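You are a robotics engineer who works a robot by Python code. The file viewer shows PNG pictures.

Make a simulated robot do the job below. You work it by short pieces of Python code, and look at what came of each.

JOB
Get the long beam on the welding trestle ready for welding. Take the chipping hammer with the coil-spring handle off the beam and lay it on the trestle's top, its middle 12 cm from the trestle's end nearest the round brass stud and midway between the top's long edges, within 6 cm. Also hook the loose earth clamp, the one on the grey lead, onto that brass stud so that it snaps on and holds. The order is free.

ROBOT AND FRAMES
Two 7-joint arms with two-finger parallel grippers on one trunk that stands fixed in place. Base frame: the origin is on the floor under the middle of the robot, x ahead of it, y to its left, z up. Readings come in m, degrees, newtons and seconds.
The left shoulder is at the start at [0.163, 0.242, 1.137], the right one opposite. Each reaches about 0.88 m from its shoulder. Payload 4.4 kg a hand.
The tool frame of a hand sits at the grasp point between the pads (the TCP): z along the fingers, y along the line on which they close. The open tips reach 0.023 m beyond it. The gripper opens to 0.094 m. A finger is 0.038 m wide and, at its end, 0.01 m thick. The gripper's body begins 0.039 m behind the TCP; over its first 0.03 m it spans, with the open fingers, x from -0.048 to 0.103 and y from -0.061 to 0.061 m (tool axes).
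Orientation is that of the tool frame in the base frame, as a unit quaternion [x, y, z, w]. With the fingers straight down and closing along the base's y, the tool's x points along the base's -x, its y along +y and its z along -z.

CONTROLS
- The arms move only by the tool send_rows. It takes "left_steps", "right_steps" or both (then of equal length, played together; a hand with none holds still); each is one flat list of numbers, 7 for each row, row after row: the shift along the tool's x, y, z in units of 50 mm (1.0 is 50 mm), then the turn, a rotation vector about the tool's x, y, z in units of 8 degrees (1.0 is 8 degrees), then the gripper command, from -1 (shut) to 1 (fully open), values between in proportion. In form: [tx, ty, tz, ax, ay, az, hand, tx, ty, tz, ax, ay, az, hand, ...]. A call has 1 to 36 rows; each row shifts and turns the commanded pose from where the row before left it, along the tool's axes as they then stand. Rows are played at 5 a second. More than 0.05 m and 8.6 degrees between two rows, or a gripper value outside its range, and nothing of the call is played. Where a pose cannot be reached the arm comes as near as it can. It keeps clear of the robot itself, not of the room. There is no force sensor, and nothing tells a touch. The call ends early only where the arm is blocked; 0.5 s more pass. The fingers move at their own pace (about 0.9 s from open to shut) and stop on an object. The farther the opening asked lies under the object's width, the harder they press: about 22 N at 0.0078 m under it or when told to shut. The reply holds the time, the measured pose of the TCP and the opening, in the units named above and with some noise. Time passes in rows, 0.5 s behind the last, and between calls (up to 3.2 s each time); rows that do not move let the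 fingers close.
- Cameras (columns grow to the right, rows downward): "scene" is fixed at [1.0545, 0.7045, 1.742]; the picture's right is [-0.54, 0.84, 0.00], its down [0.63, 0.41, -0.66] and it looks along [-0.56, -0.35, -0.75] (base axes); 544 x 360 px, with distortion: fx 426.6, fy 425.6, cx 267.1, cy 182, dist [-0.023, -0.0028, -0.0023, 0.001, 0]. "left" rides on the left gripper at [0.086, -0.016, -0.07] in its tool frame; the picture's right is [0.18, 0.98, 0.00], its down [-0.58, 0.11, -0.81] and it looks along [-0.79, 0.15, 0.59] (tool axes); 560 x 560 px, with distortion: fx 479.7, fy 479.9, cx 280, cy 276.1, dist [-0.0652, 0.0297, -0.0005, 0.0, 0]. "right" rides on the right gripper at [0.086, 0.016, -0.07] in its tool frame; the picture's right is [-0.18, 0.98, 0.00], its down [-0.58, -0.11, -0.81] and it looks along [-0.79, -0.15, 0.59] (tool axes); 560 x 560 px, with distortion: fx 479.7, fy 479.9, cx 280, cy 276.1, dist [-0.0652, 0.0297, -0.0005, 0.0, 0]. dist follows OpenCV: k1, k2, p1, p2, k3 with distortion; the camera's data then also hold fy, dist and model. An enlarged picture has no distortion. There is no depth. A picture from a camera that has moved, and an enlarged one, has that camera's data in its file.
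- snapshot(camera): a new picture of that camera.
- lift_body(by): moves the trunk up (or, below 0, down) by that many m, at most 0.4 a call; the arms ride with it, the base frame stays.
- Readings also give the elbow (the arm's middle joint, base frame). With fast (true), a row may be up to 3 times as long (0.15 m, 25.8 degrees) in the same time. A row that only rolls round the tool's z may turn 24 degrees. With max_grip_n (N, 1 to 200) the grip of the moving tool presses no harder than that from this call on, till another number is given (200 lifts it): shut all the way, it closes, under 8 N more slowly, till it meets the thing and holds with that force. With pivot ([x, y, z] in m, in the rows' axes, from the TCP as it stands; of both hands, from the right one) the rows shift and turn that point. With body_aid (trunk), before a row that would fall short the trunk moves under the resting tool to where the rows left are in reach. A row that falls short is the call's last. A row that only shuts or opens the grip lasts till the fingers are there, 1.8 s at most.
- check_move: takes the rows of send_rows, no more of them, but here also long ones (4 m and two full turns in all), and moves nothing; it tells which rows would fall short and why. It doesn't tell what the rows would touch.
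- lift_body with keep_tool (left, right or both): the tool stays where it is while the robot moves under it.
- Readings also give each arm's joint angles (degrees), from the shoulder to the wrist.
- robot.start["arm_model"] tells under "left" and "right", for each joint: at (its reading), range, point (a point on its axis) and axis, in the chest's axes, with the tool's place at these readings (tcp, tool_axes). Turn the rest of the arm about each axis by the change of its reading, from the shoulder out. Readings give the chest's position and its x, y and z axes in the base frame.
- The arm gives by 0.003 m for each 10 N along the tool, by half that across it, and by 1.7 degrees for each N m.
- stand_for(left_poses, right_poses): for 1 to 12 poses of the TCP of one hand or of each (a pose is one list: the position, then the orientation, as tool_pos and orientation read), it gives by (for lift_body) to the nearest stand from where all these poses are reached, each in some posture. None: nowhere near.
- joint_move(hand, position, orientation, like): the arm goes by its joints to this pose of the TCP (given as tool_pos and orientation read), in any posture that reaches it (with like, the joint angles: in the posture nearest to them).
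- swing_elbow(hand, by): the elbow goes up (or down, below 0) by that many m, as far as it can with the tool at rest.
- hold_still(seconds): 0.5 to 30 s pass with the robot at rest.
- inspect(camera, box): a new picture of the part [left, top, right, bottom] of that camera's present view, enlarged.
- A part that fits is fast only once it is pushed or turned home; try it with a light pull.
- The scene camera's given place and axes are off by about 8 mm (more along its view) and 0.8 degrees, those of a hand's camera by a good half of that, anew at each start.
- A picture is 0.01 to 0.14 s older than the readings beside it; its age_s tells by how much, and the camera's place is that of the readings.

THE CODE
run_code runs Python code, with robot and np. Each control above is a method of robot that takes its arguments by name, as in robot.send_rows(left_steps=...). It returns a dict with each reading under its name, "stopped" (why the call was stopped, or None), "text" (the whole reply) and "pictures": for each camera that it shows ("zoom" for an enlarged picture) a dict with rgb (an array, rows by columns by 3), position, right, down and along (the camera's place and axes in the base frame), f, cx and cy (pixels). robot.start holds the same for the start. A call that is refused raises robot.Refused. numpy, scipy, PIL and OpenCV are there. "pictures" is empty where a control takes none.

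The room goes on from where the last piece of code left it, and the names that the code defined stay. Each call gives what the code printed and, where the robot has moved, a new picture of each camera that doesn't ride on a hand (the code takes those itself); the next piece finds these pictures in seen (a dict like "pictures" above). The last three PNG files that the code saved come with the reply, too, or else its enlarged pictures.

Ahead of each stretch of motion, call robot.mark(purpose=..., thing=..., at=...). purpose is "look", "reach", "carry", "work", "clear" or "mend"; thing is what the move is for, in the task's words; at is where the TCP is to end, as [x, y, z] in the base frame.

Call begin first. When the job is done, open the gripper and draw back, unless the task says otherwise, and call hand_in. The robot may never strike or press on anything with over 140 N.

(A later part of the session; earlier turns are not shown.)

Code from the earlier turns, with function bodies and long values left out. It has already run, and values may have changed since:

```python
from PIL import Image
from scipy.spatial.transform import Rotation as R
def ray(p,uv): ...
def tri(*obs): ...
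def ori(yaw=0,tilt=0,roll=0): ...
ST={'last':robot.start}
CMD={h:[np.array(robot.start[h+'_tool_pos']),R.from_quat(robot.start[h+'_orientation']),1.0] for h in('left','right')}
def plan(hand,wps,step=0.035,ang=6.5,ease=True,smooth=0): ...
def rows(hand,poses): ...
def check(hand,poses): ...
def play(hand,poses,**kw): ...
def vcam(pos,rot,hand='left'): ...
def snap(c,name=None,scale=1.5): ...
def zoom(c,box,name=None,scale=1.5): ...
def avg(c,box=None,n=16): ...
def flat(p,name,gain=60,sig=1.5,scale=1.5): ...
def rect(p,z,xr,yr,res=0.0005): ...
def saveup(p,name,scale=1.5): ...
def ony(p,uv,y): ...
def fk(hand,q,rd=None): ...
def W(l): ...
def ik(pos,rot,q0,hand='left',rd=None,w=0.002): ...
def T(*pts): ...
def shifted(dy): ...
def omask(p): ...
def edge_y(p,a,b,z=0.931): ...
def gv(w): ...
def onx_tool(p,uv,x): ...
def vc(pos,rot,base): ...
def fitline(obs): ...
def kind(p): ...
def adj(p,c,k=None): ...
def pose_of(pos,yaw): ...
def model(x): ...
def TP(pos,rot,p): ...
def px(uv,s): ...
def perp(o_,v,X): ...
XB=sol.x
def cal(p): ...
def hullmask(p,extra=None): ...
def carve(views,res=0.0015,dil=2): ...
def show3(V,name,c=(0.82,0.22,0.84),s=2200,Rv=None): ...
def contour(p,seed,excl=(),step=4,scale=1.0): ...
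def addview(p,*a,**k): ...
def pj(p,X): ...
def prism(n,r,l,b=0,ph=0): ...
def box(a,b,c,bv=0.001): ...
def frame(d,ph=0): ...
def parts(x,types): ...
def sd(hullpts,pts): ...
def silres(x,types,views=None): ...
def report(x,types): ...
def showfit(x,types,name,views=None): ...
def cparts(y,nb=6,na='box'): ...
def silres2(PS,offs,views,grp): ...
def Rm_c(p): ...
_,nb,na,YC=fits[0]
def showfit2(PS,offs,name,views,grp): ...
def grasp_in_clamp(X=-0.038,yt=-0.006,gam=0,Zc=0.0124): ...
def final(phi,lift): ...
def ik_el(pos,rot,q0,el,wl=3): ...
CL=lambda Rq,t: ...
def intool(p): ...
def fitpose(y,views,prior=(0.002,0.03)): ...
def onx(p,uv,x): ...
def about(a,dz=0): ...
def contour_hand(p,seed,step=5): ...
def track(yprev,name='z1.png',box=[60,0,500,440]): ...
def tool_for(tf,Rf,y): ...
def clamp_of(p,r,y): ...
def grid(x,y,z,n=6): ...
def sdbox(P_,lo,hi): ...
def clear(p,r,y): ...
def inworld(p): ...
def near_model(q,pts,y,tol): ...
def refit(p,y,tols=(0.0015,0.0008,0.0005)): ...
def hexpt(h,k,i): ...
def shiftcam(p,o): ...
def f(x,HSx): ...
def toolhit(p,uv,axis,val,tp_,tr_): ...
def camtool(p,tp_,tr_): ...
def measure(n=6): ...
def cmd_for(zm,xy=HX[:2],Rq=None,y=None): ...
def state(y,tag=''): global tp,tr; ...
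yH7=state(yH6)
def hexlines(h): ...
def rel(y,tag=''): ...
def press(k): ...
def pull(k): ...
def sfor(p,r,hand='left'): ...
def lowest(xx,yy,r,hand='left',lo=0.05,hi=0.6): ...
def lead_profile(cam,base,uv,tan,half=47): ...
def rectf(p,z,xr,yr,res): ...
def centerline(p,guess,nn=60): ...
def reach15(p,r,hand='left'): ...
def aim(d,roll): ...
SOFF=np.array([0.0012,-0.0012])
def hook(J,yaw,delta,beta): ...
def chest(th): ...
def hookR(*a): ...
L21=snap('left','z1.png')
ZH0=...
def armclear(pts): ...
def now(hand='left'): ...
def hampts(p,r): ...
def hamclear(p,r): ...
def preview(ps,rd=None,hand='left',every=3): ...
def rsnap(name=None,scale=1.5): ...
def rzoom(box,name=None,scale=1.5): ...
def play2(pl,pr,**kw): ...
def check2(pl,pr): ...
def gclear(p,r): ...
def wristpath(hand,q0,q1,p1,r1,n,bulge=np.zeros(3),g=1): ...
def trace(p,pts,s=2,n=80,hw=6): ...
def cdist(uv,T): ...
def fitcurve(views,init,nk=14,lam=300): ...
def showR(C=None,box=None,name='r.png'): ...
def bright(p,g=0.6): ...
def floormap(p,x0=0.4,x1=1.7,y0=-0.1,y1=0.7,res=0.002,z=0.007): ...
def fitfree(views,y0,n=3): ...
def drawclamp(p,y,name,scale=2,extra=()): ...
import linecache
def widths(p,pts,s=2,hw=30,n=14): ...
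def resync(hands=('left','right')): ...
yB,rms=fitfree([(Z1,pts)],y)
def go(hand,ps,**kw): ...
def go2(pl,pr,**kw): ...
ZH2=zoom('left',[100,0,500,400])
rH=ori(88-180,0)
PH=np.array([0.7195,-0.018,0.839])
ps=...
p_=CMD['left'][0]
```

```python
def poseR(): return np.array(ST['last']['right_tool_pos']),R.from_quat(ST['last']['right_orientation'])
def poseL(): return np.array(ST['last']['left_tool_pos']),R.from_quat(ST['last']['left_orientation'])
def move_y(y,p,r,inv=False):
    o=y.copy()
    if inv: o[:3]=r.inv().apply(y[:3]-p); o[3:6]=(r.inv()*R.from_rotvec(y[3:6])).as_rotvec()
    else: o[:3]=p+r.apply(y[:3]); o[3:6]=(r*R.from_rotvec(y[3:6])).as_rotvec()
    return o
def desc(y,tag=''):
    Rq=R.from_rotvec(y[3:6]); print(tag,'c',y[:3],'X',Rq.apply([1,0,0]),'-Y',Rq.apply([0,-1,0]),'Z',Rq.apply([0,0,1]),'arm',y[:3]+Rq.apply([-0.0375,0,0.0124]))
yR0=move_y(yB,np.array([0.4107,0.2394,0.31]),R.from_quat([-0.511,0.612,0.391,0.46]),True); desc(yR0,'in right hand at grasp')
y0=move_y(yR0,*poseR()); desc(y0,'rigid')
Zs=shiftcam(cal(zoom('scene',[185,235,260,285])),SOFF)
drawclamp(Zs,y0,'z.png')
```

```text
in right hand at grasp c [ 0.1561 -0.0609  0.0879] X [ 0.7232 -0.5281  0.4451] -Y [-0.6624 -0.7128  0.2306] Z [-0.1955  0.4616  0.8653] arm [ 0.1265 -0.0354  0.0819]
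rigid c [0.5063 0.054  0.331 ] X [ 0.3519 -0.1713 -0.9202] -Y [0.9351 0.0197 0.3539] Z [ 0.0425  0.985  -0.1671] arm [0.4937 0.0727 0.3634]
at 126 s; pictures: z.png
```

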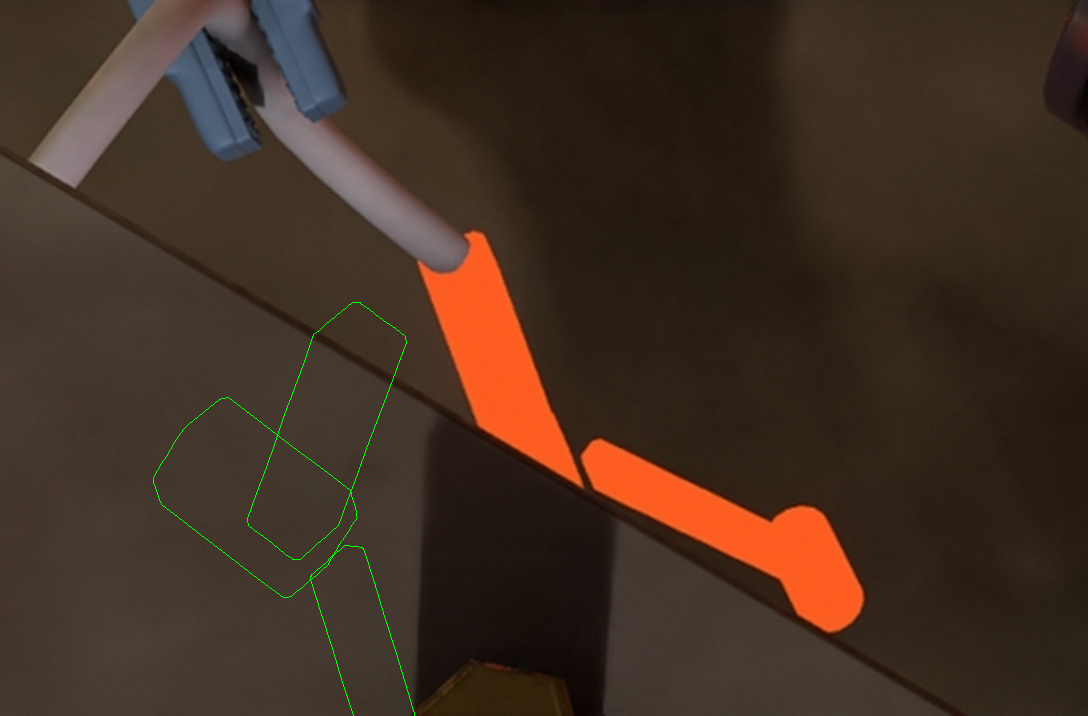

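```python
edge=[(0,135),(1088,778),(1088,900),(0,900)]
pts=contour(Zs,[(490,340),(700,510)],excl=[edge,[(410,250),(470,225),(475,280),(430,285)]],step=3,scale=2)
res=[]
o,v=ray(Zs,px((440,250),2))
for zc in(0.42,0.46):
  for Xd,Zd in(([0.35,0.3,-0.89],[0,0.95,0.3]),([0.5,0.5,-0.7],[-0.5,0.8,0.2]),([0.3,0.4,-0.85],[-0.7,0.7,0.1])):
    Xd=np.array(Xd)/np.linalg.norm(Xd); Zd=np.array(Zd)-Xd*(Xd@Zd); Zd/=np.linalg.norm(Zd); Rq=R.from_matrix(np.array([Xd,np.cross(Zd,Xd),Zd]).T)
    y=YC.copy(); y[:3]=o+v*(zc-o[2])/v[2]-Rq.apply([-0.075,0,0.0124]); y[3:6]=Rq.as_rotvec()
    y,rms=fitfree([(Zs,pts)],y); desc(y,round(rms,2)); res.append((rms,y))
yC=min(res,key=lambda t:t[0])[1]; drawclamp(Zs,yC,'z.png'); desc(move_y(yC,*poseR(),True),'in hand')
```

```text
0.21 c [0.4749 0.1085 0.3321] X [ 0.1653  0.3726 -0.9132] -Y [0.5346 0.7442 0.4004] Z [-0.8288  0.5543  0.0762] arm [0.4584 0.1014 0.3673]
0.21 c [0.4749 0.1085 0.3321] X [ 0.1653  0.3726 -0.9132] -Y [0.5346 0.7442 0.4004] Z [-0.8288  0.5543  0.0762] arm [0.4584 0.1014 0.3673]
0.21 c [0.4749 0.1085 0.3321] X [ 0.1653  0.3726 -0.9132] -Y [0.5346 0.7442 0.4004] Z [-0.8288  0.5543  0.0762] arm [0.4584 0.1014 0.3673]
0.21 c [0.4749 0.1085 0.3321] X [ 0.1653  0.3726 -0.9132] -Y [0.5346 0.7442 0.4004] Z [-0.8288  0.5543  0.0762] arm [0.4584 0.1014 0.3673]
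0.21 c [0.4749 0.1085 0.3321] X [ 0.1653  0.3726 -0.9132] -Y [0.5346 0.7442 0.4004] Z [-0.8288  0.5543  0.0762] arm [0.4584 0.1014 0.3673]
0.21 c [0.4749 0.1085 0.3321] X [ 0.1653  0.3726 -0.9132] -Y [0.5346 0.7442 0.4004] Z [-0.8288  0.5543  0.0762] arm [0.4584 0.1014 0.3673]
in hand c [ 0.1489 -0.0056  0.1171] X [ 0.6075 -0.0827  0.79  ] -Y [-0.792   0.0128  0.6104] Z [0.0606 0.9965 0.0577] arm [0.1269 0.0099 0.0881]
at 126 s; pictures: z.png
```

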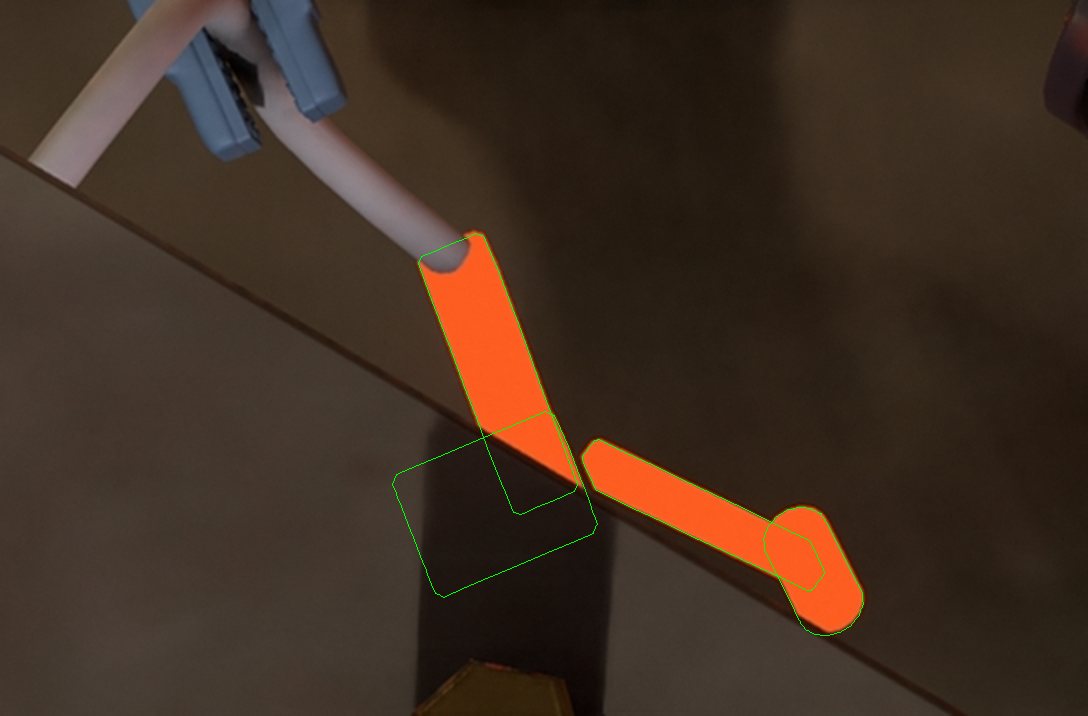

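```python
yR1=move_y(yC,*poseR(),True)
def lrot(az,de,roll=0): return hookR([0,0,0],az+180,de,0)[1]*R.from_euler('z',roll,degrees=True)
PR=np.array([0.56,0.16,0.70]); RR=ori(-25,28,0)
yP=move_y(yR1,PR,RR); desc(yP,'predicted')
pr=plan('right',W([([0.52,0.11,0.60],ori(25,42,4),-1),(PR,RR,-1)]),step=0.02,ang=6,smooth=2); preview(pr,hand='right',every=4); check('right',pr)
g0=gv(0.058)
ps=plan('left',W([([0.712,-0.012,0.895],rH,g0),([0.55,0.11,0.92],lrot(-75,72),g0),([0.45,0.22,0.76],lrot(-50,35),g0),([0.40,0.26,0.545],lrot(-35,0),g0)]),step=0.035,ang=7,smooth=1.2); preview(ps,every=2); check('left',ps); print(len(ps),len(pr))
```

```text
predicted c [0.4883 0.1873 0.5267] X [-0.1849 -0.005  -0.9827] -Y [ 0.8989 -0.405  -0.1671] Z [ 0.3972  0.9143 -0.0794] arm [0.5001 0.1988 0.5626]
[0.4798 0.0716 0.5224] [ 54.  22. -92.  72. -66. -21. 127.] 0.0 [ 0.3655 -0.3103  0.8289] (0.148, 'leg0', 2) 
[0.5031 0.0939 0.5674] [  65.   20. -100.   82.  -18.  -45.  104.] 0.0 [ 0.4232 -0.2742  0.8684] (0.134, 'leg0', 2) 
[0.5263 0.118  0.6161] [ 69.  14. -93.  84.   4. -67.  99.] 0.0 [ 0.4387 -0.231   0.8819] (0.123, 'leg0', 2) 
[0.5456 0.142  0.664 ] [ 70.   8. -82.  80.  15. -84. 104.] 0.0 [ 0.4376 -0.1865  0.8863] (0.089, 'top', 2) 
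[0.56 0.16 0.7 ] [ 72.   2. -74.  73.  21. -94. 110.] 0.0 [ 0.4359 -0.1464  0.8963] (0.063, 'top', 2) 
every row is in reach
[ 0.7182 -0.0169  0.8446] [ 85.  25. -56.  72.  63. -93. -33.] 0.0 [0.5157 0.2649 1.0001] (0.038, 'top', 2) (0.009, 'top')
[ 0.7014 -0.004   0.8878] [ 85.  29. -54.  80.  66. -98. -29.] 0.0 [0.5176 0.2894 1.0117] (0.082, 'top', 2) (0.05, 'top')
[0.6537 0.0319 0.904 ] [ 78.  36. -49.  97.  68. -98. -18.] 0.0 [0.4944 0.3513 0.9924] (0.097, 'top', 2) (0.048, 'top')
[0.5999 0.0725 0.9123] [ 70.  44. -43. 113.  69. -96.  -9.] 0.0 [0.4569 0.4113 0.9739] (0.115, 'top', 2) (0.045, 'top')
[0.551  0.1115 0.9084] [ 59.  51. -37. 125.  68. -91.  -3.] 0.0 [0.4054 0.4659 0.9579] (0.101, 'beam', 0) (0.083, 'top')
[0.5172 0.1461 0.8675] [ 42.  56. -31. 133.  59. -75.  -2.] 0.0 [0.3169 0.515  0.9306] (0.05, 'beam', 0) (0.127, 'top')
[0.4866 0.1798 0.8185] [ 22.  57. -26. 134.  50. -56.  -4.] 0.0 [0.2142 0.5421 0.9145] (0.023, 'beam', 0) (0.13, 'top')
[0.4574 0.2115 0.7682] [  6.  56. -22. 130.  46. -34. -10.] 0.0 [0.1233 0.5452 0.9112] (0.02, 'beam', 0) (0.145, 'top')
[0.4378 0.2297 0.7077] [  1.  55. -29. 120.  47.  -9. -16.] 0.0 [0.093  0.5422 0.9124] (0.023, 'beam', 0) (0.168, 'top')
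[0.4227 0.2418 0.6426] [  4.  54. -41. 105.  42.  17. -14.] 0.0 [0.1039 0.5326 0.8978] (0.032, 'beam', 0) (0.194, 'top')
[0.4076 0.2539 0.5775] [  8.  46. -47.  86.  36.  41.  -8.] 0.0 [0.1113 0.4969 0.8592] (0.068, 'beam', 0) (0.233, 'top')
[0.4   0.26  0.545] [ 10.  41. -49.  74.  34.  53.  -5.] 0.0 [0.1176 0.4694 0.8356] (0.096, 'beam', 0) (0.258, 'top')
every row is in reach
23 17
at 126 s; pictures: scene
```

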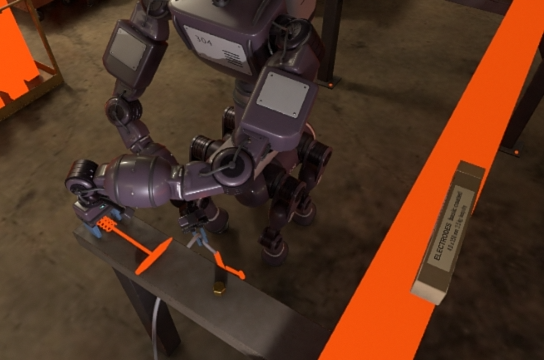

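```python
def fromwrist(w,r,g): return (np.array(w)+r.apply([0,0,0.162]),r,g)
def elbowmax(p,r,sh=np.array([0.16,0.243,1.135]),a=0.38,b=0.345):
    w=p-r.apply([0,0,0.162]); d=np.linalg.norm(w-sh); u=(w-sh)/d; x_=(d*d+a*a-b*b)/(2*d); rad=np.sqrt(max(a*a-x_*x_,0)); return round(sh[1]+u[1]*x_+rad*np.sqrt(1-u[1]**2),3)
pts_=fk('left',ST['last']['left_joint angles'])[0]; print(np.linalg.norm(pts_[3]-pts_[1]),np.linalg.norm(pts_[5]-pts_[3]))
ps=plan('left',W([([0.712,-0.012,0.895],rH,g0),fromwrist([0.55,0.10,1.06],lrot(-80,80),g0),fromwrist([0.48,0.19,0.86],lrot(-55,60),g0),fromwrist([0.385,0.265,0.68],lrot(-38,30),g0),fromwrist([0.29,0.305,0.545],lrot(-27,4),g0)]),step=0.035,ang=7,smooth=1.2)
preview(ps,every=2); print([elbowmax(p_,r_) for p_,r_,g_ in ps]); print([gclear(p_,r_)[0] for p_,r_,g_ in ps]); check('left',ps); print(len(ps))
PR=np.array([0.585,0.14,0.675]); RR=ori(-22,28,0)
yP=move_y(yR1,PR,RR); desc(yP,'predicted')
pr=plan('right',W([([0.55,0.085,0.59],ori(25,42,4),-1),(PR,RR,-1)]),step=0.02,ang=6,smooth=2); preview(pr,hand='right',every=4); check('right',pr); print([gclear(p_,r_)[0] for p_,r_,g_ in pr])
```

```text
0.3757333679873248 0.34702995425347644
[ 0.7182 -0.0169  0.8445] [ 85.  25. -56.  72.  63. -93. -33.] 0.0 [0.5156 0.2648 1.0001] (0.038, 'top', 2) (0.009, 'top')
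[ 0.7002 -0.006   0.8863] [ 85.  28. -54.  80.  66. -98. -29.] 0.0 [0.5177 0.2877 1.0112] (0.08, 'top', 2) (0.049, 'top')
[0.6477 0.0225 0.8972] [ 79.  35. -51.  97.  67. -99. -18.] 0.0 [0.4978 0.3404 0.9922] (0.091, 'top', 2) (0.049, 'top')
[0.5885 0.0543 0.8988] [ 71.  41. -47. 112.  67. -99.  -8.] 0.0 [0.4671 0.3907 0.972 ] (0.106, 'top', 2) (0.047, 'top')
[0.5516 0.08   0.8706] [ 62.  45. -45. 121.  63. -93.  -2.] 0.0 [0.4245 0.4313 0.945 ] (0.103, 'top', 2) (0.075, 'top')
[0.5403 0.0986 0.8079] [ 51.  47. -45. 122.  52. -81.   1.] 0.0 [0.3677 0.4589 0.9096] (0.077, 'top', 2) (0.067, 'top')
[0.5301 0.117  0.7442] [ 40.  47. -44. 119.  42. -68.   4.] 0.0 [0.3068 0.4745 0.8797] (0.081, 'top', 2) (0.064, 'top')
[0.5188 0.1372 0.6899] [ 28.  46. -41. 116.  33. -51.   5.] 0.0 [0.2396 0.4816 0.8568] (0.083, 'beam', 0) (0.072, 'top')
[0.5067 0.1589 0.6424] [ 18.  42. -37. 109.  25. -30.   4.] 0.0 [0.1734 0.4731 0.8377] (0.092, 'beam', 0) (0.096, 'top')
[0.4907 0.1813 0.5985] [ 10.  37. -33. 100.  21.  -9.   2.] 0.0 [0.122  0.4511 0.8223] (0.114, 'beam', 0) (0.13, 'top')
[0.4635 0.2062 0.565 ] [  6.  32. -31.  89.  19.  14.   0.] 0.0 [0.0869 0.4285 0.8132] (0.137, 'beam', 0) (0.176, 'top')
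[0.4389 0.2274 0.5389] [  5.  28. -31.  77.  18.  35.  -0.] 0.0 [0.0769 0.407  0.8037] (0.158, 'beam', 0) (0.219, 'top')
[0.434  0.2316 0.5337] [  5.  27. -31.  75.  18.  39.   0.] 0.0 [0.0771 0.402  0.8013] (0.163, 'beam', 0) (0.228, 'top')
[np.float64(0.269), np.float64(0.276), np.float64(0.295), np.float64(0.323), np.float64(0.354), np.float64(0.383), np.float64(0.409), np.float64(0.431), np.float64(0.451), np.float64(0.467), np.float64(0.48), np.float64(0.49), np.float64(0.499), np.float64(0.507), np.float64(0.514), np.float64(0.519), np.float64(0.52), np.float64(0.518), np.float64(0.514), np.float64(0.509), np.float64(0.501), np.float64(0.489), np.float64(0.479), np.float64(0.473)]
[0.011, 0.032, 0.052, 0.061, 0.062, 0.063, 0.063, 0.063, 0.058, 0.046, 0.049, 0.054, 0.06, 0.069, 0.081, 0.096, 0.116, 0.14, 0.166, 0.194, 0.223, 0.244, 0.256, 0.262]
every row is in reach
24
predicted c [0.512  0.1635 0.5017] X [-0.1844 -0.0147 -0.9827] -Y [ 0.9189 -0.3574 -0.1671] Z [ 0.3488  0.9338 -0.0794] arm [0.5232 0.1756 0.5376]
[0.4812 0.0703 0.5218] [ 53.  22. -92.  72. -67. -21. 127.] 0.0 [ 0.3649 -0.3109  0.8287] (0.146, 'leg0', 2) 
[0.5197 0.0786 0.56  ] [  66.   21. -101.   80.  -20.  -42.  106.] 0.0 [ 0.4264 -0.2826  0.8726] (0.117, 'leg0', 2) 
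[0.5538 0.0933 0.6017] [ 71.  17. -96.  81.   5. -61. 100.] 0.0 [ 0.4494 -0.2452  0.8935] (0.09, 'leg0', 2) 
[0.5721 0.1197 0.6436] [ 73.  11. -86.  77.  18. -76. 104.] 0.0 [ 0.4507 -0.2012  0.8981] (0.071, 'top', 2) 
[0.585 0.14  0.675] [ 75.   5. -78.  70.  25. -87. 109.] 0.0 [ 0.4493 -0.1608  0.9063] (0.041, 'top', 2) 
every row is in reach
[0.113, 0.107, 0.097, 0.089, 0.08, 0.073, 0.067, 0.063, 0.061, 0.061, 0.062, 0.064, 0.066, 0.062, 0.048, 0.038, 0.034]
at 126 s; pictures: scene
```

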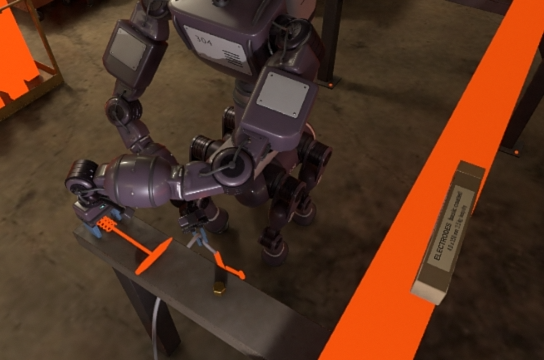

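```python
PR=np.array([0.575,0.135,0.668])
pr=plan('right',W([([0.55,0.08,0.585],ori(25,42,4),-1),(PR,RR,-1)]),step=0.02,ang=6,smooth=2); print(len(pr))
hold=[tuple(CMD['right'])]*(36-len(pr))
robot.mark(purpose='mend',thing='hand the earth clamp over from the right hand to the left',at=[float(v) for v in ps[-1][0]])
r=go2(ps,hold+pr)
if r:
    now('left'); now('right'); robot.hold_still(seconds=1.0)
    zoom('scene',[100,160,340,320],'z.png',2); Lh=snap('left','l.png',1.5)
```

```text
17
left stopped: None pos [0.4357 0.2307 0.5346] err [ 0.0017 -0.0009  0.0009] ang 0.42 w 0.0586 j [4.3, 26.1, -28.2, 74.7, 13.9, 38.4, 2.7] elbow [0.0727, 0.3969, 0.7985]
right stopped: None pos [0.575  0.1346 0.6708] err [-0.     -0.0004  0.0028] ang 0.54 w 0.0123 j [70.7, 5.0, -75.3, 72.4, 20.2, -88.7, 107.3] elbow [0.4372, -0.1676, 0.8867]
left arm clearance (0.17, 'beam', 0) wrist [0.2921 0.3042 0.5452] shoulder [0.1452 0.2448 1.1353]
right arm clearance (0.053, 'top', 2) wrist [0.5025 0.1631 0.8126] shoulder [ 0.1679 -0.2403  1.1415]
at 134 s; pictures: scene, z.png, l.png
```

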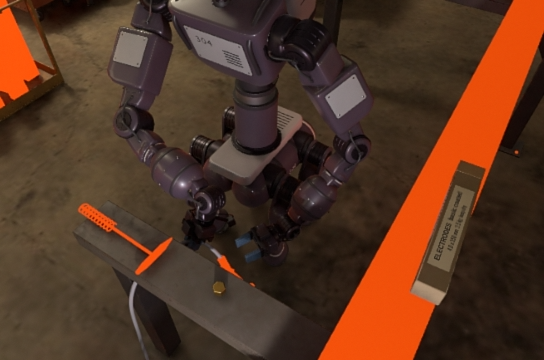

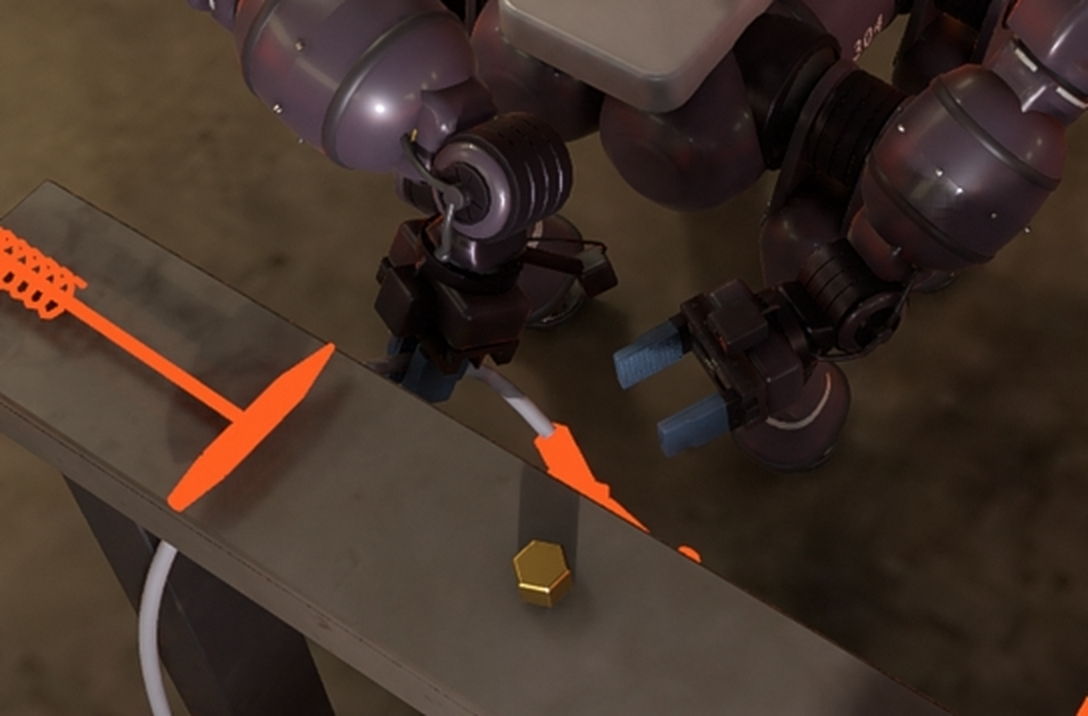

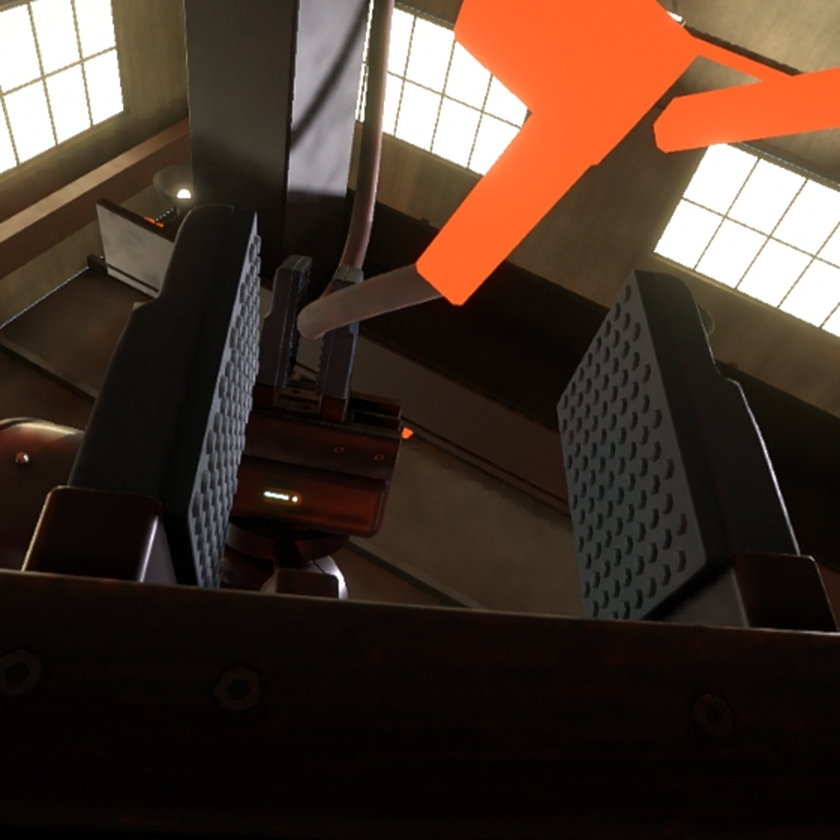

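```python
def lz(box,name=None,scale=2): return adj(zoom('left',box,name,scale),XB,'left')
ZL=lz([260,0,560,300],'z2.png'); Zs=shiftcam(cal(zoom('scene',[195,240,270,290])),SOFF)
ZL2=lz([260,0,560,300]); print('still?',np.abs(omask(ZL).astype(int)-omask(ZL2)).sum())
y0=move_y(yR1,*poseR()); desc(y0,'pred')
ptsL=contour(ZL,[(300,150),(800,280)],excl=[[(30,645),(85,690),(130,760),(20,760)],[(560,0),(800,0),(1000,180),(900,215),(740,150),(700,60)]],step=5,scale=2)
y,rms=fitfree([(ZL,ptsL)],y0); ptsL=near_model(ZL,ptsL,y,0.002); yD,rms=fitfree([(ZL,ptsL)],y); desc(yD,round(rms,2)); drawclamp(ZL,yD,'z2.png'); drawclamp(Zs,yD,'z.png')
```

```text
still? 194
pred c [0.5035 0.1589 0.497 ] X [-0.1762 -0.0107 -0.9843] -Y [ 0.9193 -0.3594 -0.1607] Z [ 0.352   0.9331 -0.0731] arm [0.5145 0.1709 0.533 ]
0.93 c [0.449  0.1957 0.4938] X [-0.2945 -0.0877 -0.9516] -Y [ 0.8087  0.5078 -0.297 ] Z [-0.5092  0.857   0.0787] arm [0.4537 0.2096 0.5305]
at 134 s; pictures: z2.png, z.png
```

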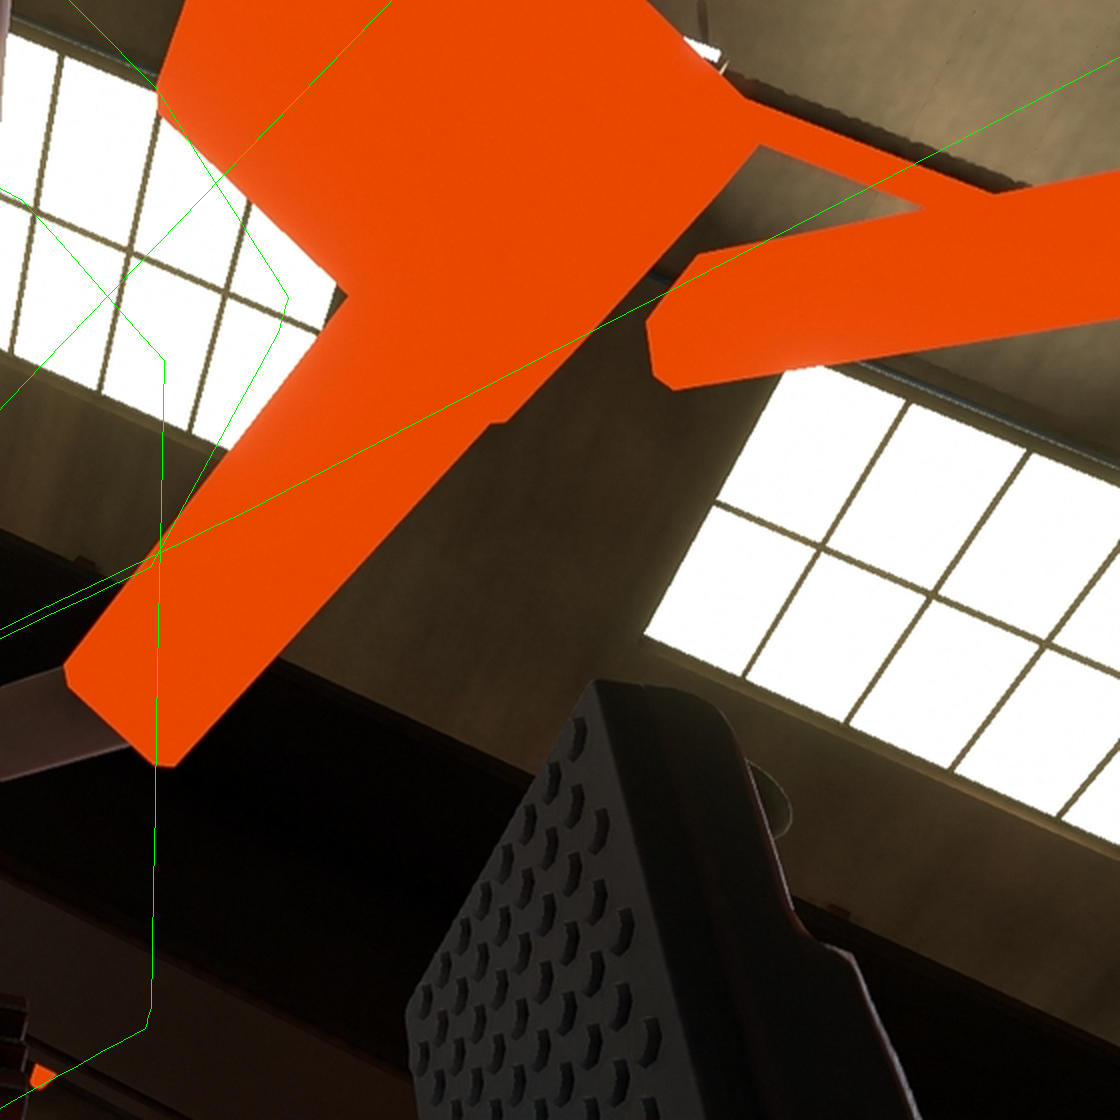

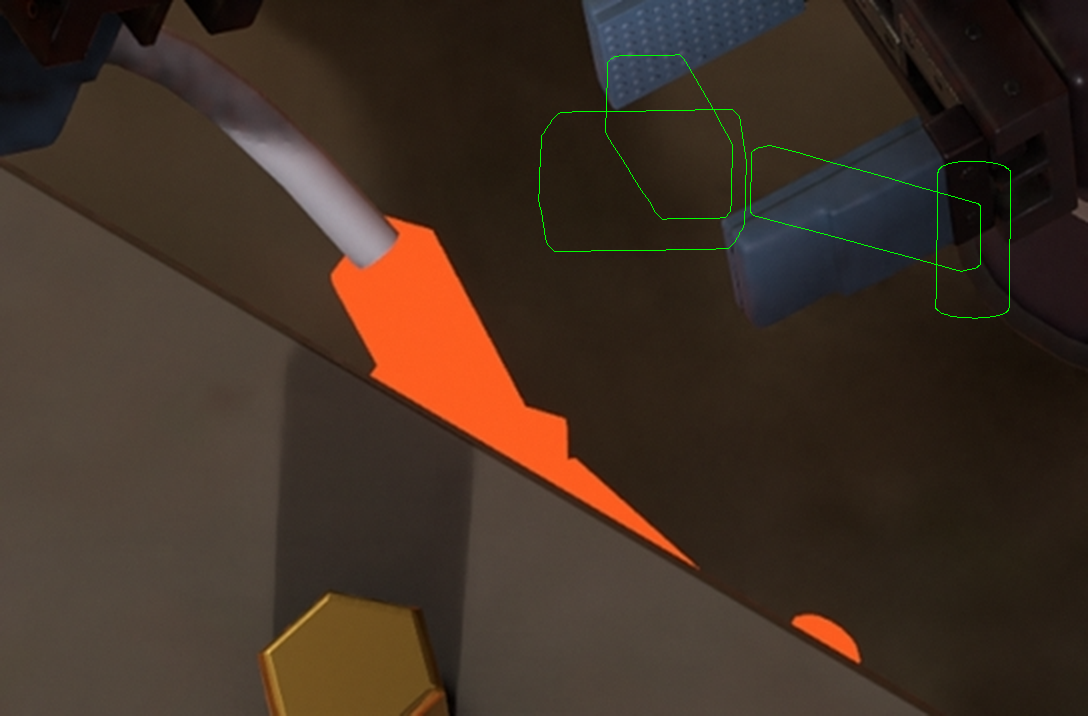

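```python
E,res_=tri((ZL,px((118,722),2)),(Zs,px((380,245),2))); print(E,res_)
ptsL=contour(ZL,[(300,150),(800,280)],excl=[[(600,0),(800,0),(1010,190),(915,222),(745,160),(700,100)]],step=5,scale=2)
ptsS=contour(Zs,[(430,330),(830,628)],excl=[[(0,145),(1088,788),(1088,900),(0,900)],[(335,240),(385,205),(405,240),(362,275)]],step=3,scale=2)
res=[]
for Xd,Zd in(([0.2,0.3,-0.93],[0.3,0.9,0.35]),([0.1,0.4,-0.9],[0.1,0.9,0.4])):
    Xd=np.array(Xd)/np.linalg.norm(Xd); Zd=np.array(Zd)-Xd*(Xd@Zd); Zd/=np.linalg.norm(Zd); Rq=R.from_matrix(np.array([Xd,np.cross(Zd,Xd),Zd]).T)
    y=YC.copy(); y[:3]=E-Rq.apply([-0.075,0,0.0124]); y[3:6]=Rq.as_rotvec()
    y,rms=fitfree([(ZL,ptsL),(Zs,ptsS)],y); desc(y,round(rms,2)); res.append((rms,y))
yD=min(res,key=lambda t:t[0])[1]
yDl,rms=fitfree([(ZL,near_model(ZL,ptsL,yD,0.003))],yD); desc(yDl,round(rms,2))
drawclamp(ZL,yD,'z2.png'); drawclamp(Zs,yD,'z.png')
```

```text
[0.5373 0.1956 0.5897] [0.0018, 0.0018]
0.46 c [0.5388 0.2098 0.5109] X [ 0.0037  0.3394 -0.9406] -Y [0.9992 0.0366 0.0171] Z [-0.0402  0.9399  0.339 ] arm [0.5382 0.2087 0.5504]
0.46 c [0.5388 0.2098 0.5109] X [ 0.0037  0.3394 -0.9406] -Y [0.9992 0.0366 0.0171] Z [-0.0402  0.9399  0.339 ] arm [0.5382 0.2087 0.5504]
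0.09 c [0.533  0.2109 0.5078] X [-0.0063  0.3363 -0.9417] -Y [0.9988 0.048  0.0104] Z [-0.0488  0.9405  0.3362] arm [0.5327 0.21   0.5473]
at 134 s; pictures: z2.png, z.png
```

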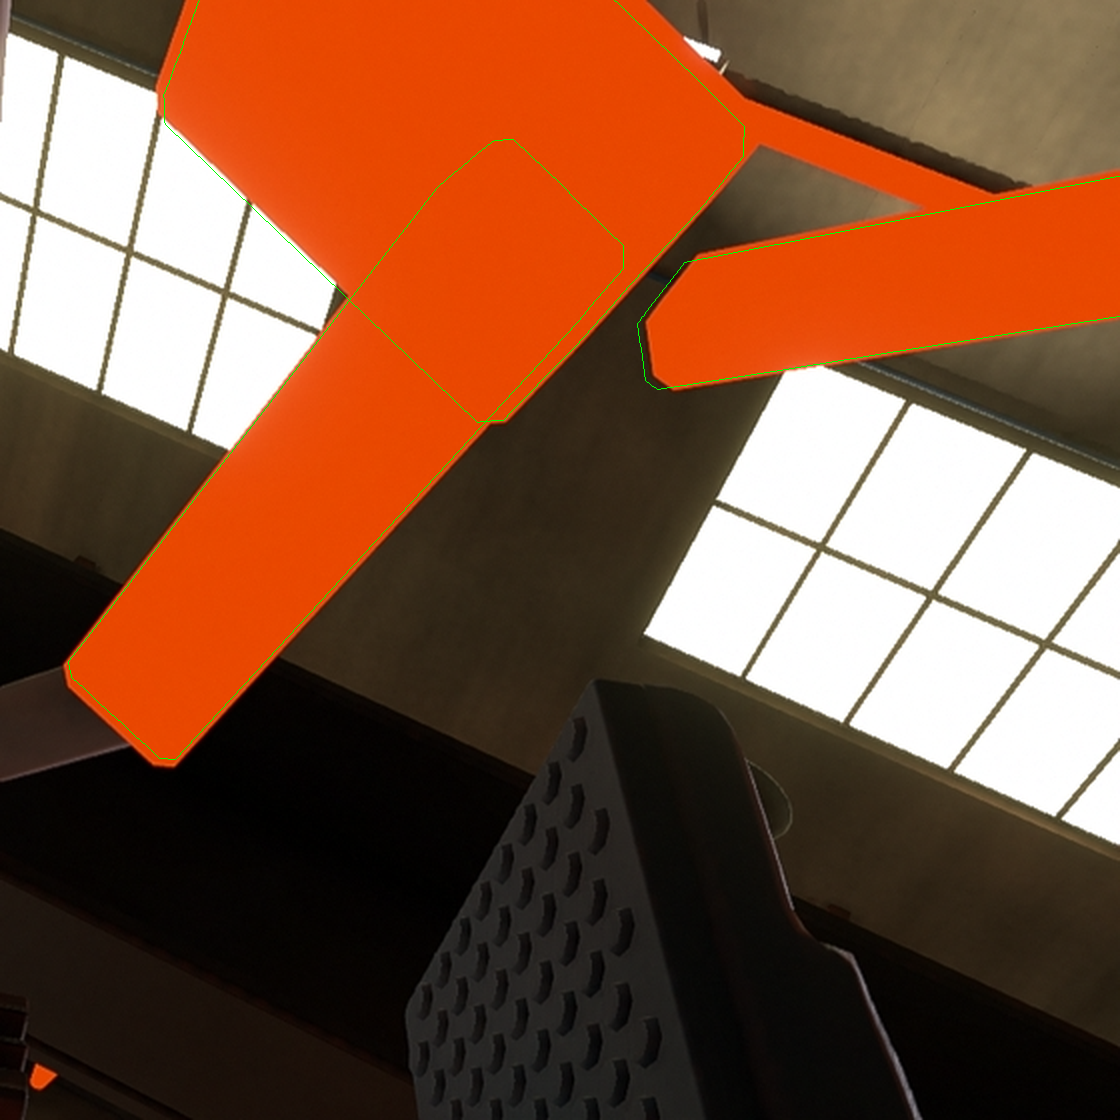

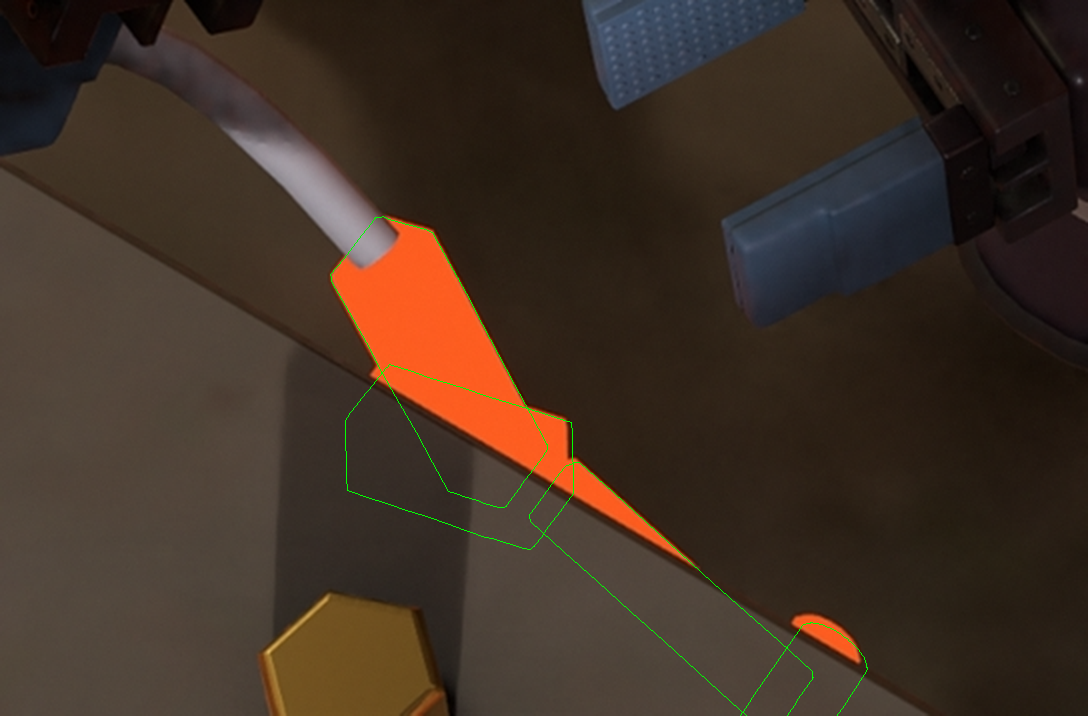

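```python
yG=YC.copy(); yG[:3]=[0.039,-0.0124,0.010]; yG[3:6]=R.from_matrix(np.array([[1,0,0],[0,0,-1],[0,1,0]]).T).as_rotvec()
desc(yG,'want'); desc(yH7,'before')
GP,GR=tool_for(yDl[:3],R.from_rotvec(yDl[3:6]),yG); print(GP,GR.apply([0,0,1]))
off=poseL()[0]-CMD['left'][0]
pre=GP-GR.apply([0,0,0.035])-off
ps=plan('left',W([(pre,GR,gv(0.05))]),step=0.018,ang=6); preview(ps,every=3)
robot.mark(purpose='mend',thing='earth clamp, taken by the left hand',at=[float(v) for v in GP])
r=go('left',ps)
if r:
    tp,tr=measure(); p=zoom('left',[100,0,560,400]); y0=move_y(yDl,tp,tr,True); desc(y0,'pred')
    yI,v=refit(p,y0,tols=(0.006,0.003,0.0015,0.0008)); desc(yI,'seen'); drawclamp(intool(p),yI,'z.png')
```

```text
want c [ 0.039  -0.0124  0.01  ] X [1. 0. 0.] -Y [ 0. -0.  1.] Z [0. 1. 0.] arm [0.0015 0.     0.01  ]
before c [ 0.0382 -0.0126  0.0145] X [ 0.9633  0.0145 -0.268 ] -Y [ 0.2684 -0.0481  0.9621] Z [-0.0011  0.9987  0.0502] arm [ 0.002  -0.0008  0.0252]
[0.5227 0.209  0.5486] [0.9988 0.048  0.0104]
[0.4369 0.2303 0.5344] [  4.  25. -27.  75.  14.  37.   1.] 0.0 [0.0679 0.3881 0.7967] (0.177, 'beam', 0) (0.225, 'top')
[0.46   0.2199 0.5405] [  2.  13. -16.  76.  14.  34. -15.] 0.0 [0.0502 0.3179 0.7792] (0.249, 'beam', 0) (0.206, 'top')
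[0.4832 0.2095 0.5466] [  3.   0.  -5.  73.  12.  36. -31.] 0.0 [0.0581 0.2418 0.7698] (0.232, 'leg0', 2) (0.185, 'top')
[0.486  0.2082 0.5473] [  4.  -1.  -4.  73.  12.  37. -33.] 0.0 [0.0609 0.233  0.7693] (0.227, 'leg0', 2) (0.183, 'top')
NOT PLAYED left hand would fall short: row 2, 3, 4, 5, 6, 7, 8 (row 2: the arm would meet the robot's body; short by 0.007 m and 4.0 degrees; no clear posture reaches the last pose from here; it does with the tool turned by [0.0, 10.0, -28.0] degrees about the base axes; with body_aid the robot looks for a place from which the rows are in reach)
at 134 s; pictures: scene
```

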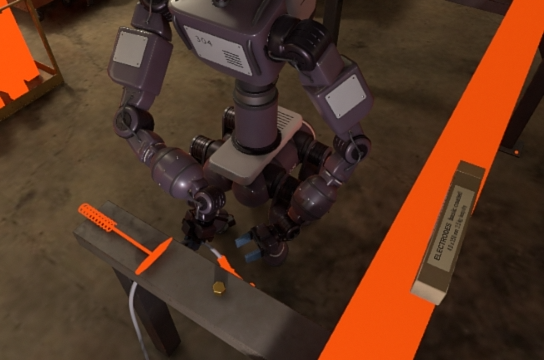

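```python
arm=yDl[:3]+R.from_rotvec(yDl[3:6]).apply([-0.0375,0,0.0124])
for dy,dz in((0,0),(0.025,0),(0.04,0)):
  for dl in(-10,-18,-26,-34):
    Q=R.from_euler('z',dl,degrees=True); y=yDl.copy(); y[:3]=arm+Q.apply(yDl[:3]-arm)+[0,dy,dz]; y[3:6]=(Q*R.from_rotvec(yDl[3:6])).as_rotvec()
    gp,gr=tool_for(y[:3],R.from_rotvec(y[3:6]),yG)
    ps=plan('left',W([(gp-gr.apply([0,0,0.035]),gr,0),(gp,gr,0)]),step=0.018,ang=6)
    prp=arm+Q.apply(CMD['right'][0]-arm)+[0,dy,dz]; pr=plan('right',W([(prp,Q*CMD['right'][1],-1)]),step=0.015,ang=5)
    print(dy,dl,robot.check_move(left_steps=rows('left',ps))['text'][:70],'|',prp,robot.check_move(right_steps=rows('right',pr))['text'][:60],gclear(*pr[-1][:2]))
```

```text
0 -10 left hand would fall short: row 2, 3, 4, 5, 6 (row 2: the arm would me | [0.5613 0.1288 0.668 ] every row is in reach (0.051, 'top')
0 -18 left hand would fall short: row 2, 3, 4, 5 (row 2: the arm would meet  | [0.5498 0.1256 0.668 ] every row is in reach (0.056, 'top')
0 -26 every row is in reach | [0.5379 0.124  0.668 ] every row is in reach (0.063, 'top')
0 -34 every row is in reach | [0.5258 0.1241 0.668 ] every row is in reach (0.072, 'top')
0.025 -10 left hand would fall short: row 2, 3, 4, 5, 6 (row 2: the arm would me | [0.5613 0.1538 0.668 ] every row is in reach (0.051, 'top')
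0.025 -18 every row is in reach | [0.5498 0.1506 0.668 ] every row is in reach (0.056, 'top')
0.025 -26 every row is in reach | [0.5379 0.149  0.668 ] every row is in reach (0.063, 'top')
0.025 -34 every row is in reach | [0.5258 0.1491 0.668 ] every row is in reach (0.072, 'top')
0.04 -10 left hand would fall short: row 3, 4, 5, 6 (row 3: the arm would meet  | [0.5613 0.1688 0.668 ] every row is in reach (0.051, 'top')
0.04 -18 every row is in reach | [0.5498 0.1656 0.668 ] every row is in reach (0.056, 'top')
0.04 -26 every row is in reach | [0.5379 0.164  0.668 ] every row is in reach (0.063, 'top')
0.04 -34 every row is in reach | [0.5258 0.1641 0.668 ] every row is in reach (0.072, 'top')
at 134 s; pictures: scene
```

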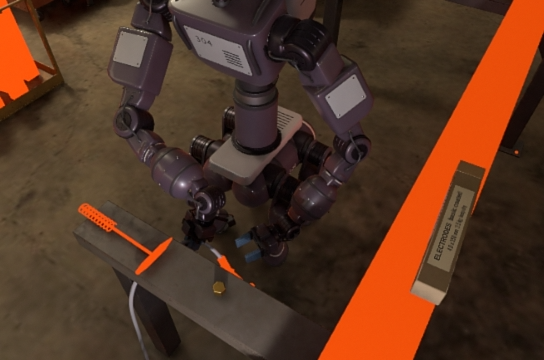

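```python
Q=R.from_euler('z',-32,degrees=True); sh=np.array([0.008,0.025,0])
prp=arm+Q.apply(CMD['right'][0]-arm)+sh; pr=plan('right',W([(prp,Q*CMD['right'][1],-1)]),step=0.015,ang=5)
y0=yDl.copy(); y0[:3]=arm+Q.apply(yDl[:3]-arm)+sh; y0[3:6]=(Q*R.from_rotvec(yDl[3:6])).as_rotvec()
robot.mark(purpose='mend',thing='turn the earth clamp toward the left hand',at=[float(v) for v in prp])
r=go('right',pr)
if r:
    Lh=adj(snap('left'),XB,'left'); drawclamp(Lh,y0,'l.png'); Zs=shiftcam(cal(zoom('scene',[195,240,270,290])),SOFF); drawclamp(Zs,y0,'z.png')
```

```text
stopped: None pos [0.5377 0.147  0.6696] err [ 0.0009 -0.002   0.0016] ang 0.38 w 0.0124 j [71.9, -2.4, -74.6, 64.2, 27.4, -100.7, 136.0] elbow [0.4253, -0.1214, 0.8891]
at 136 s; pictures: scene, l.png, z.png
```

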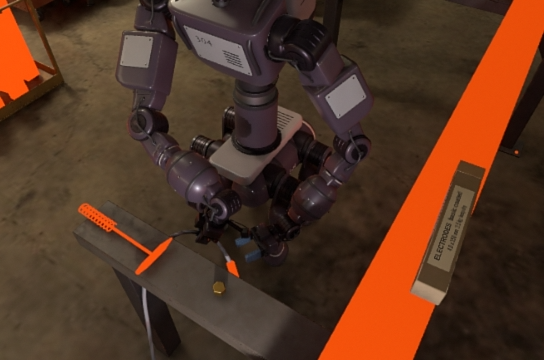

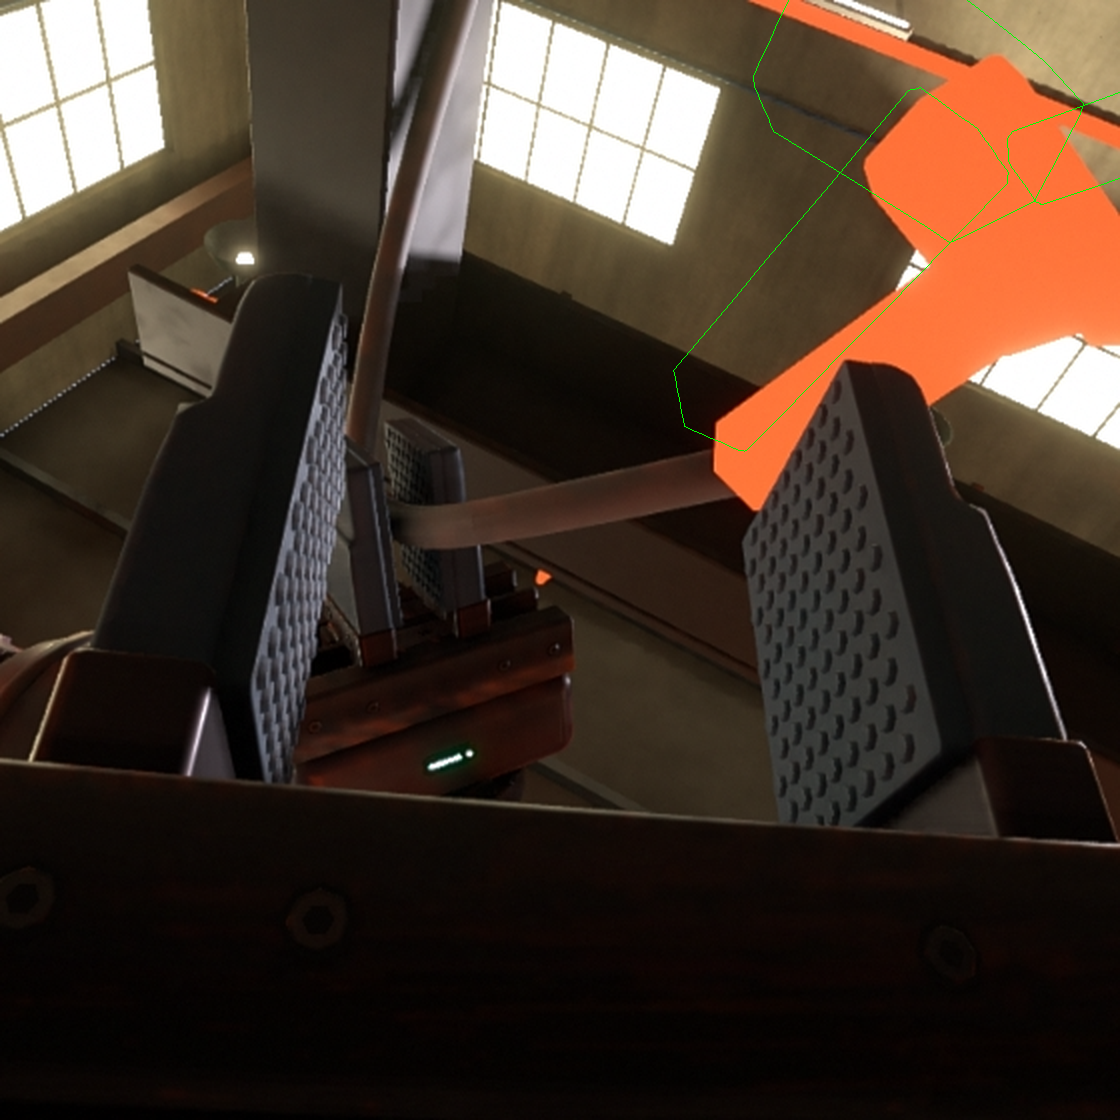

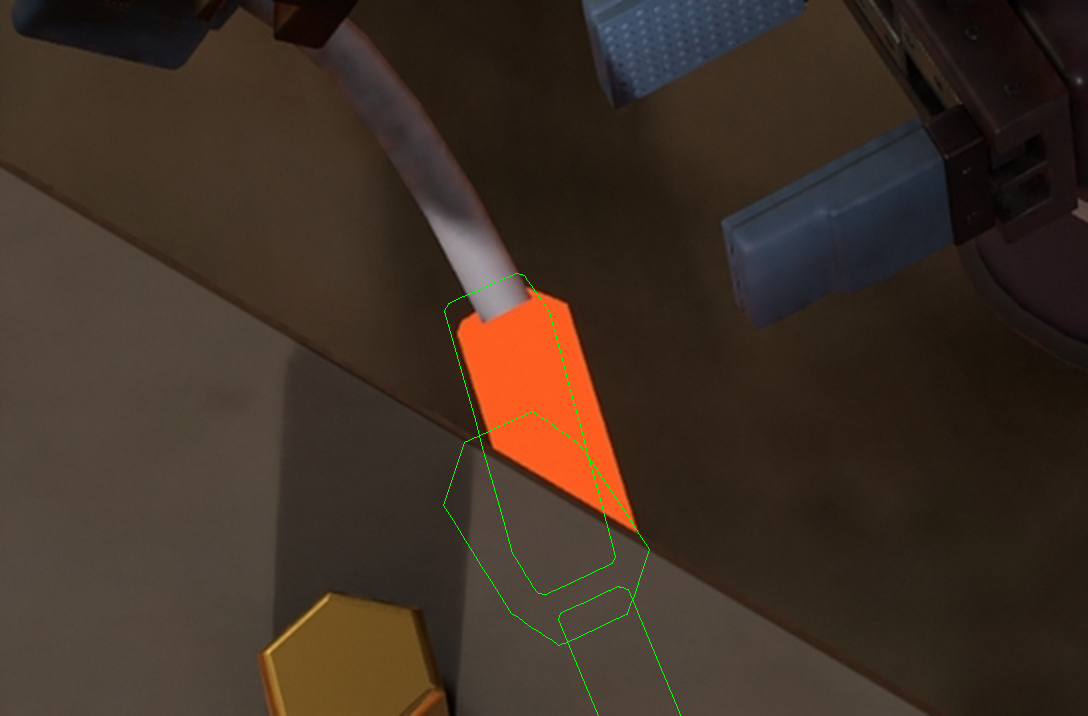

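```python
ZL=lz([280,0,560,280],'z2.png'); Zs=shiftcam(cal(zoom('scene',[195,240,270,290],'z.png',2)),SOFF)
```

```text
at 136 s; pictures: z2.png, z.png
```

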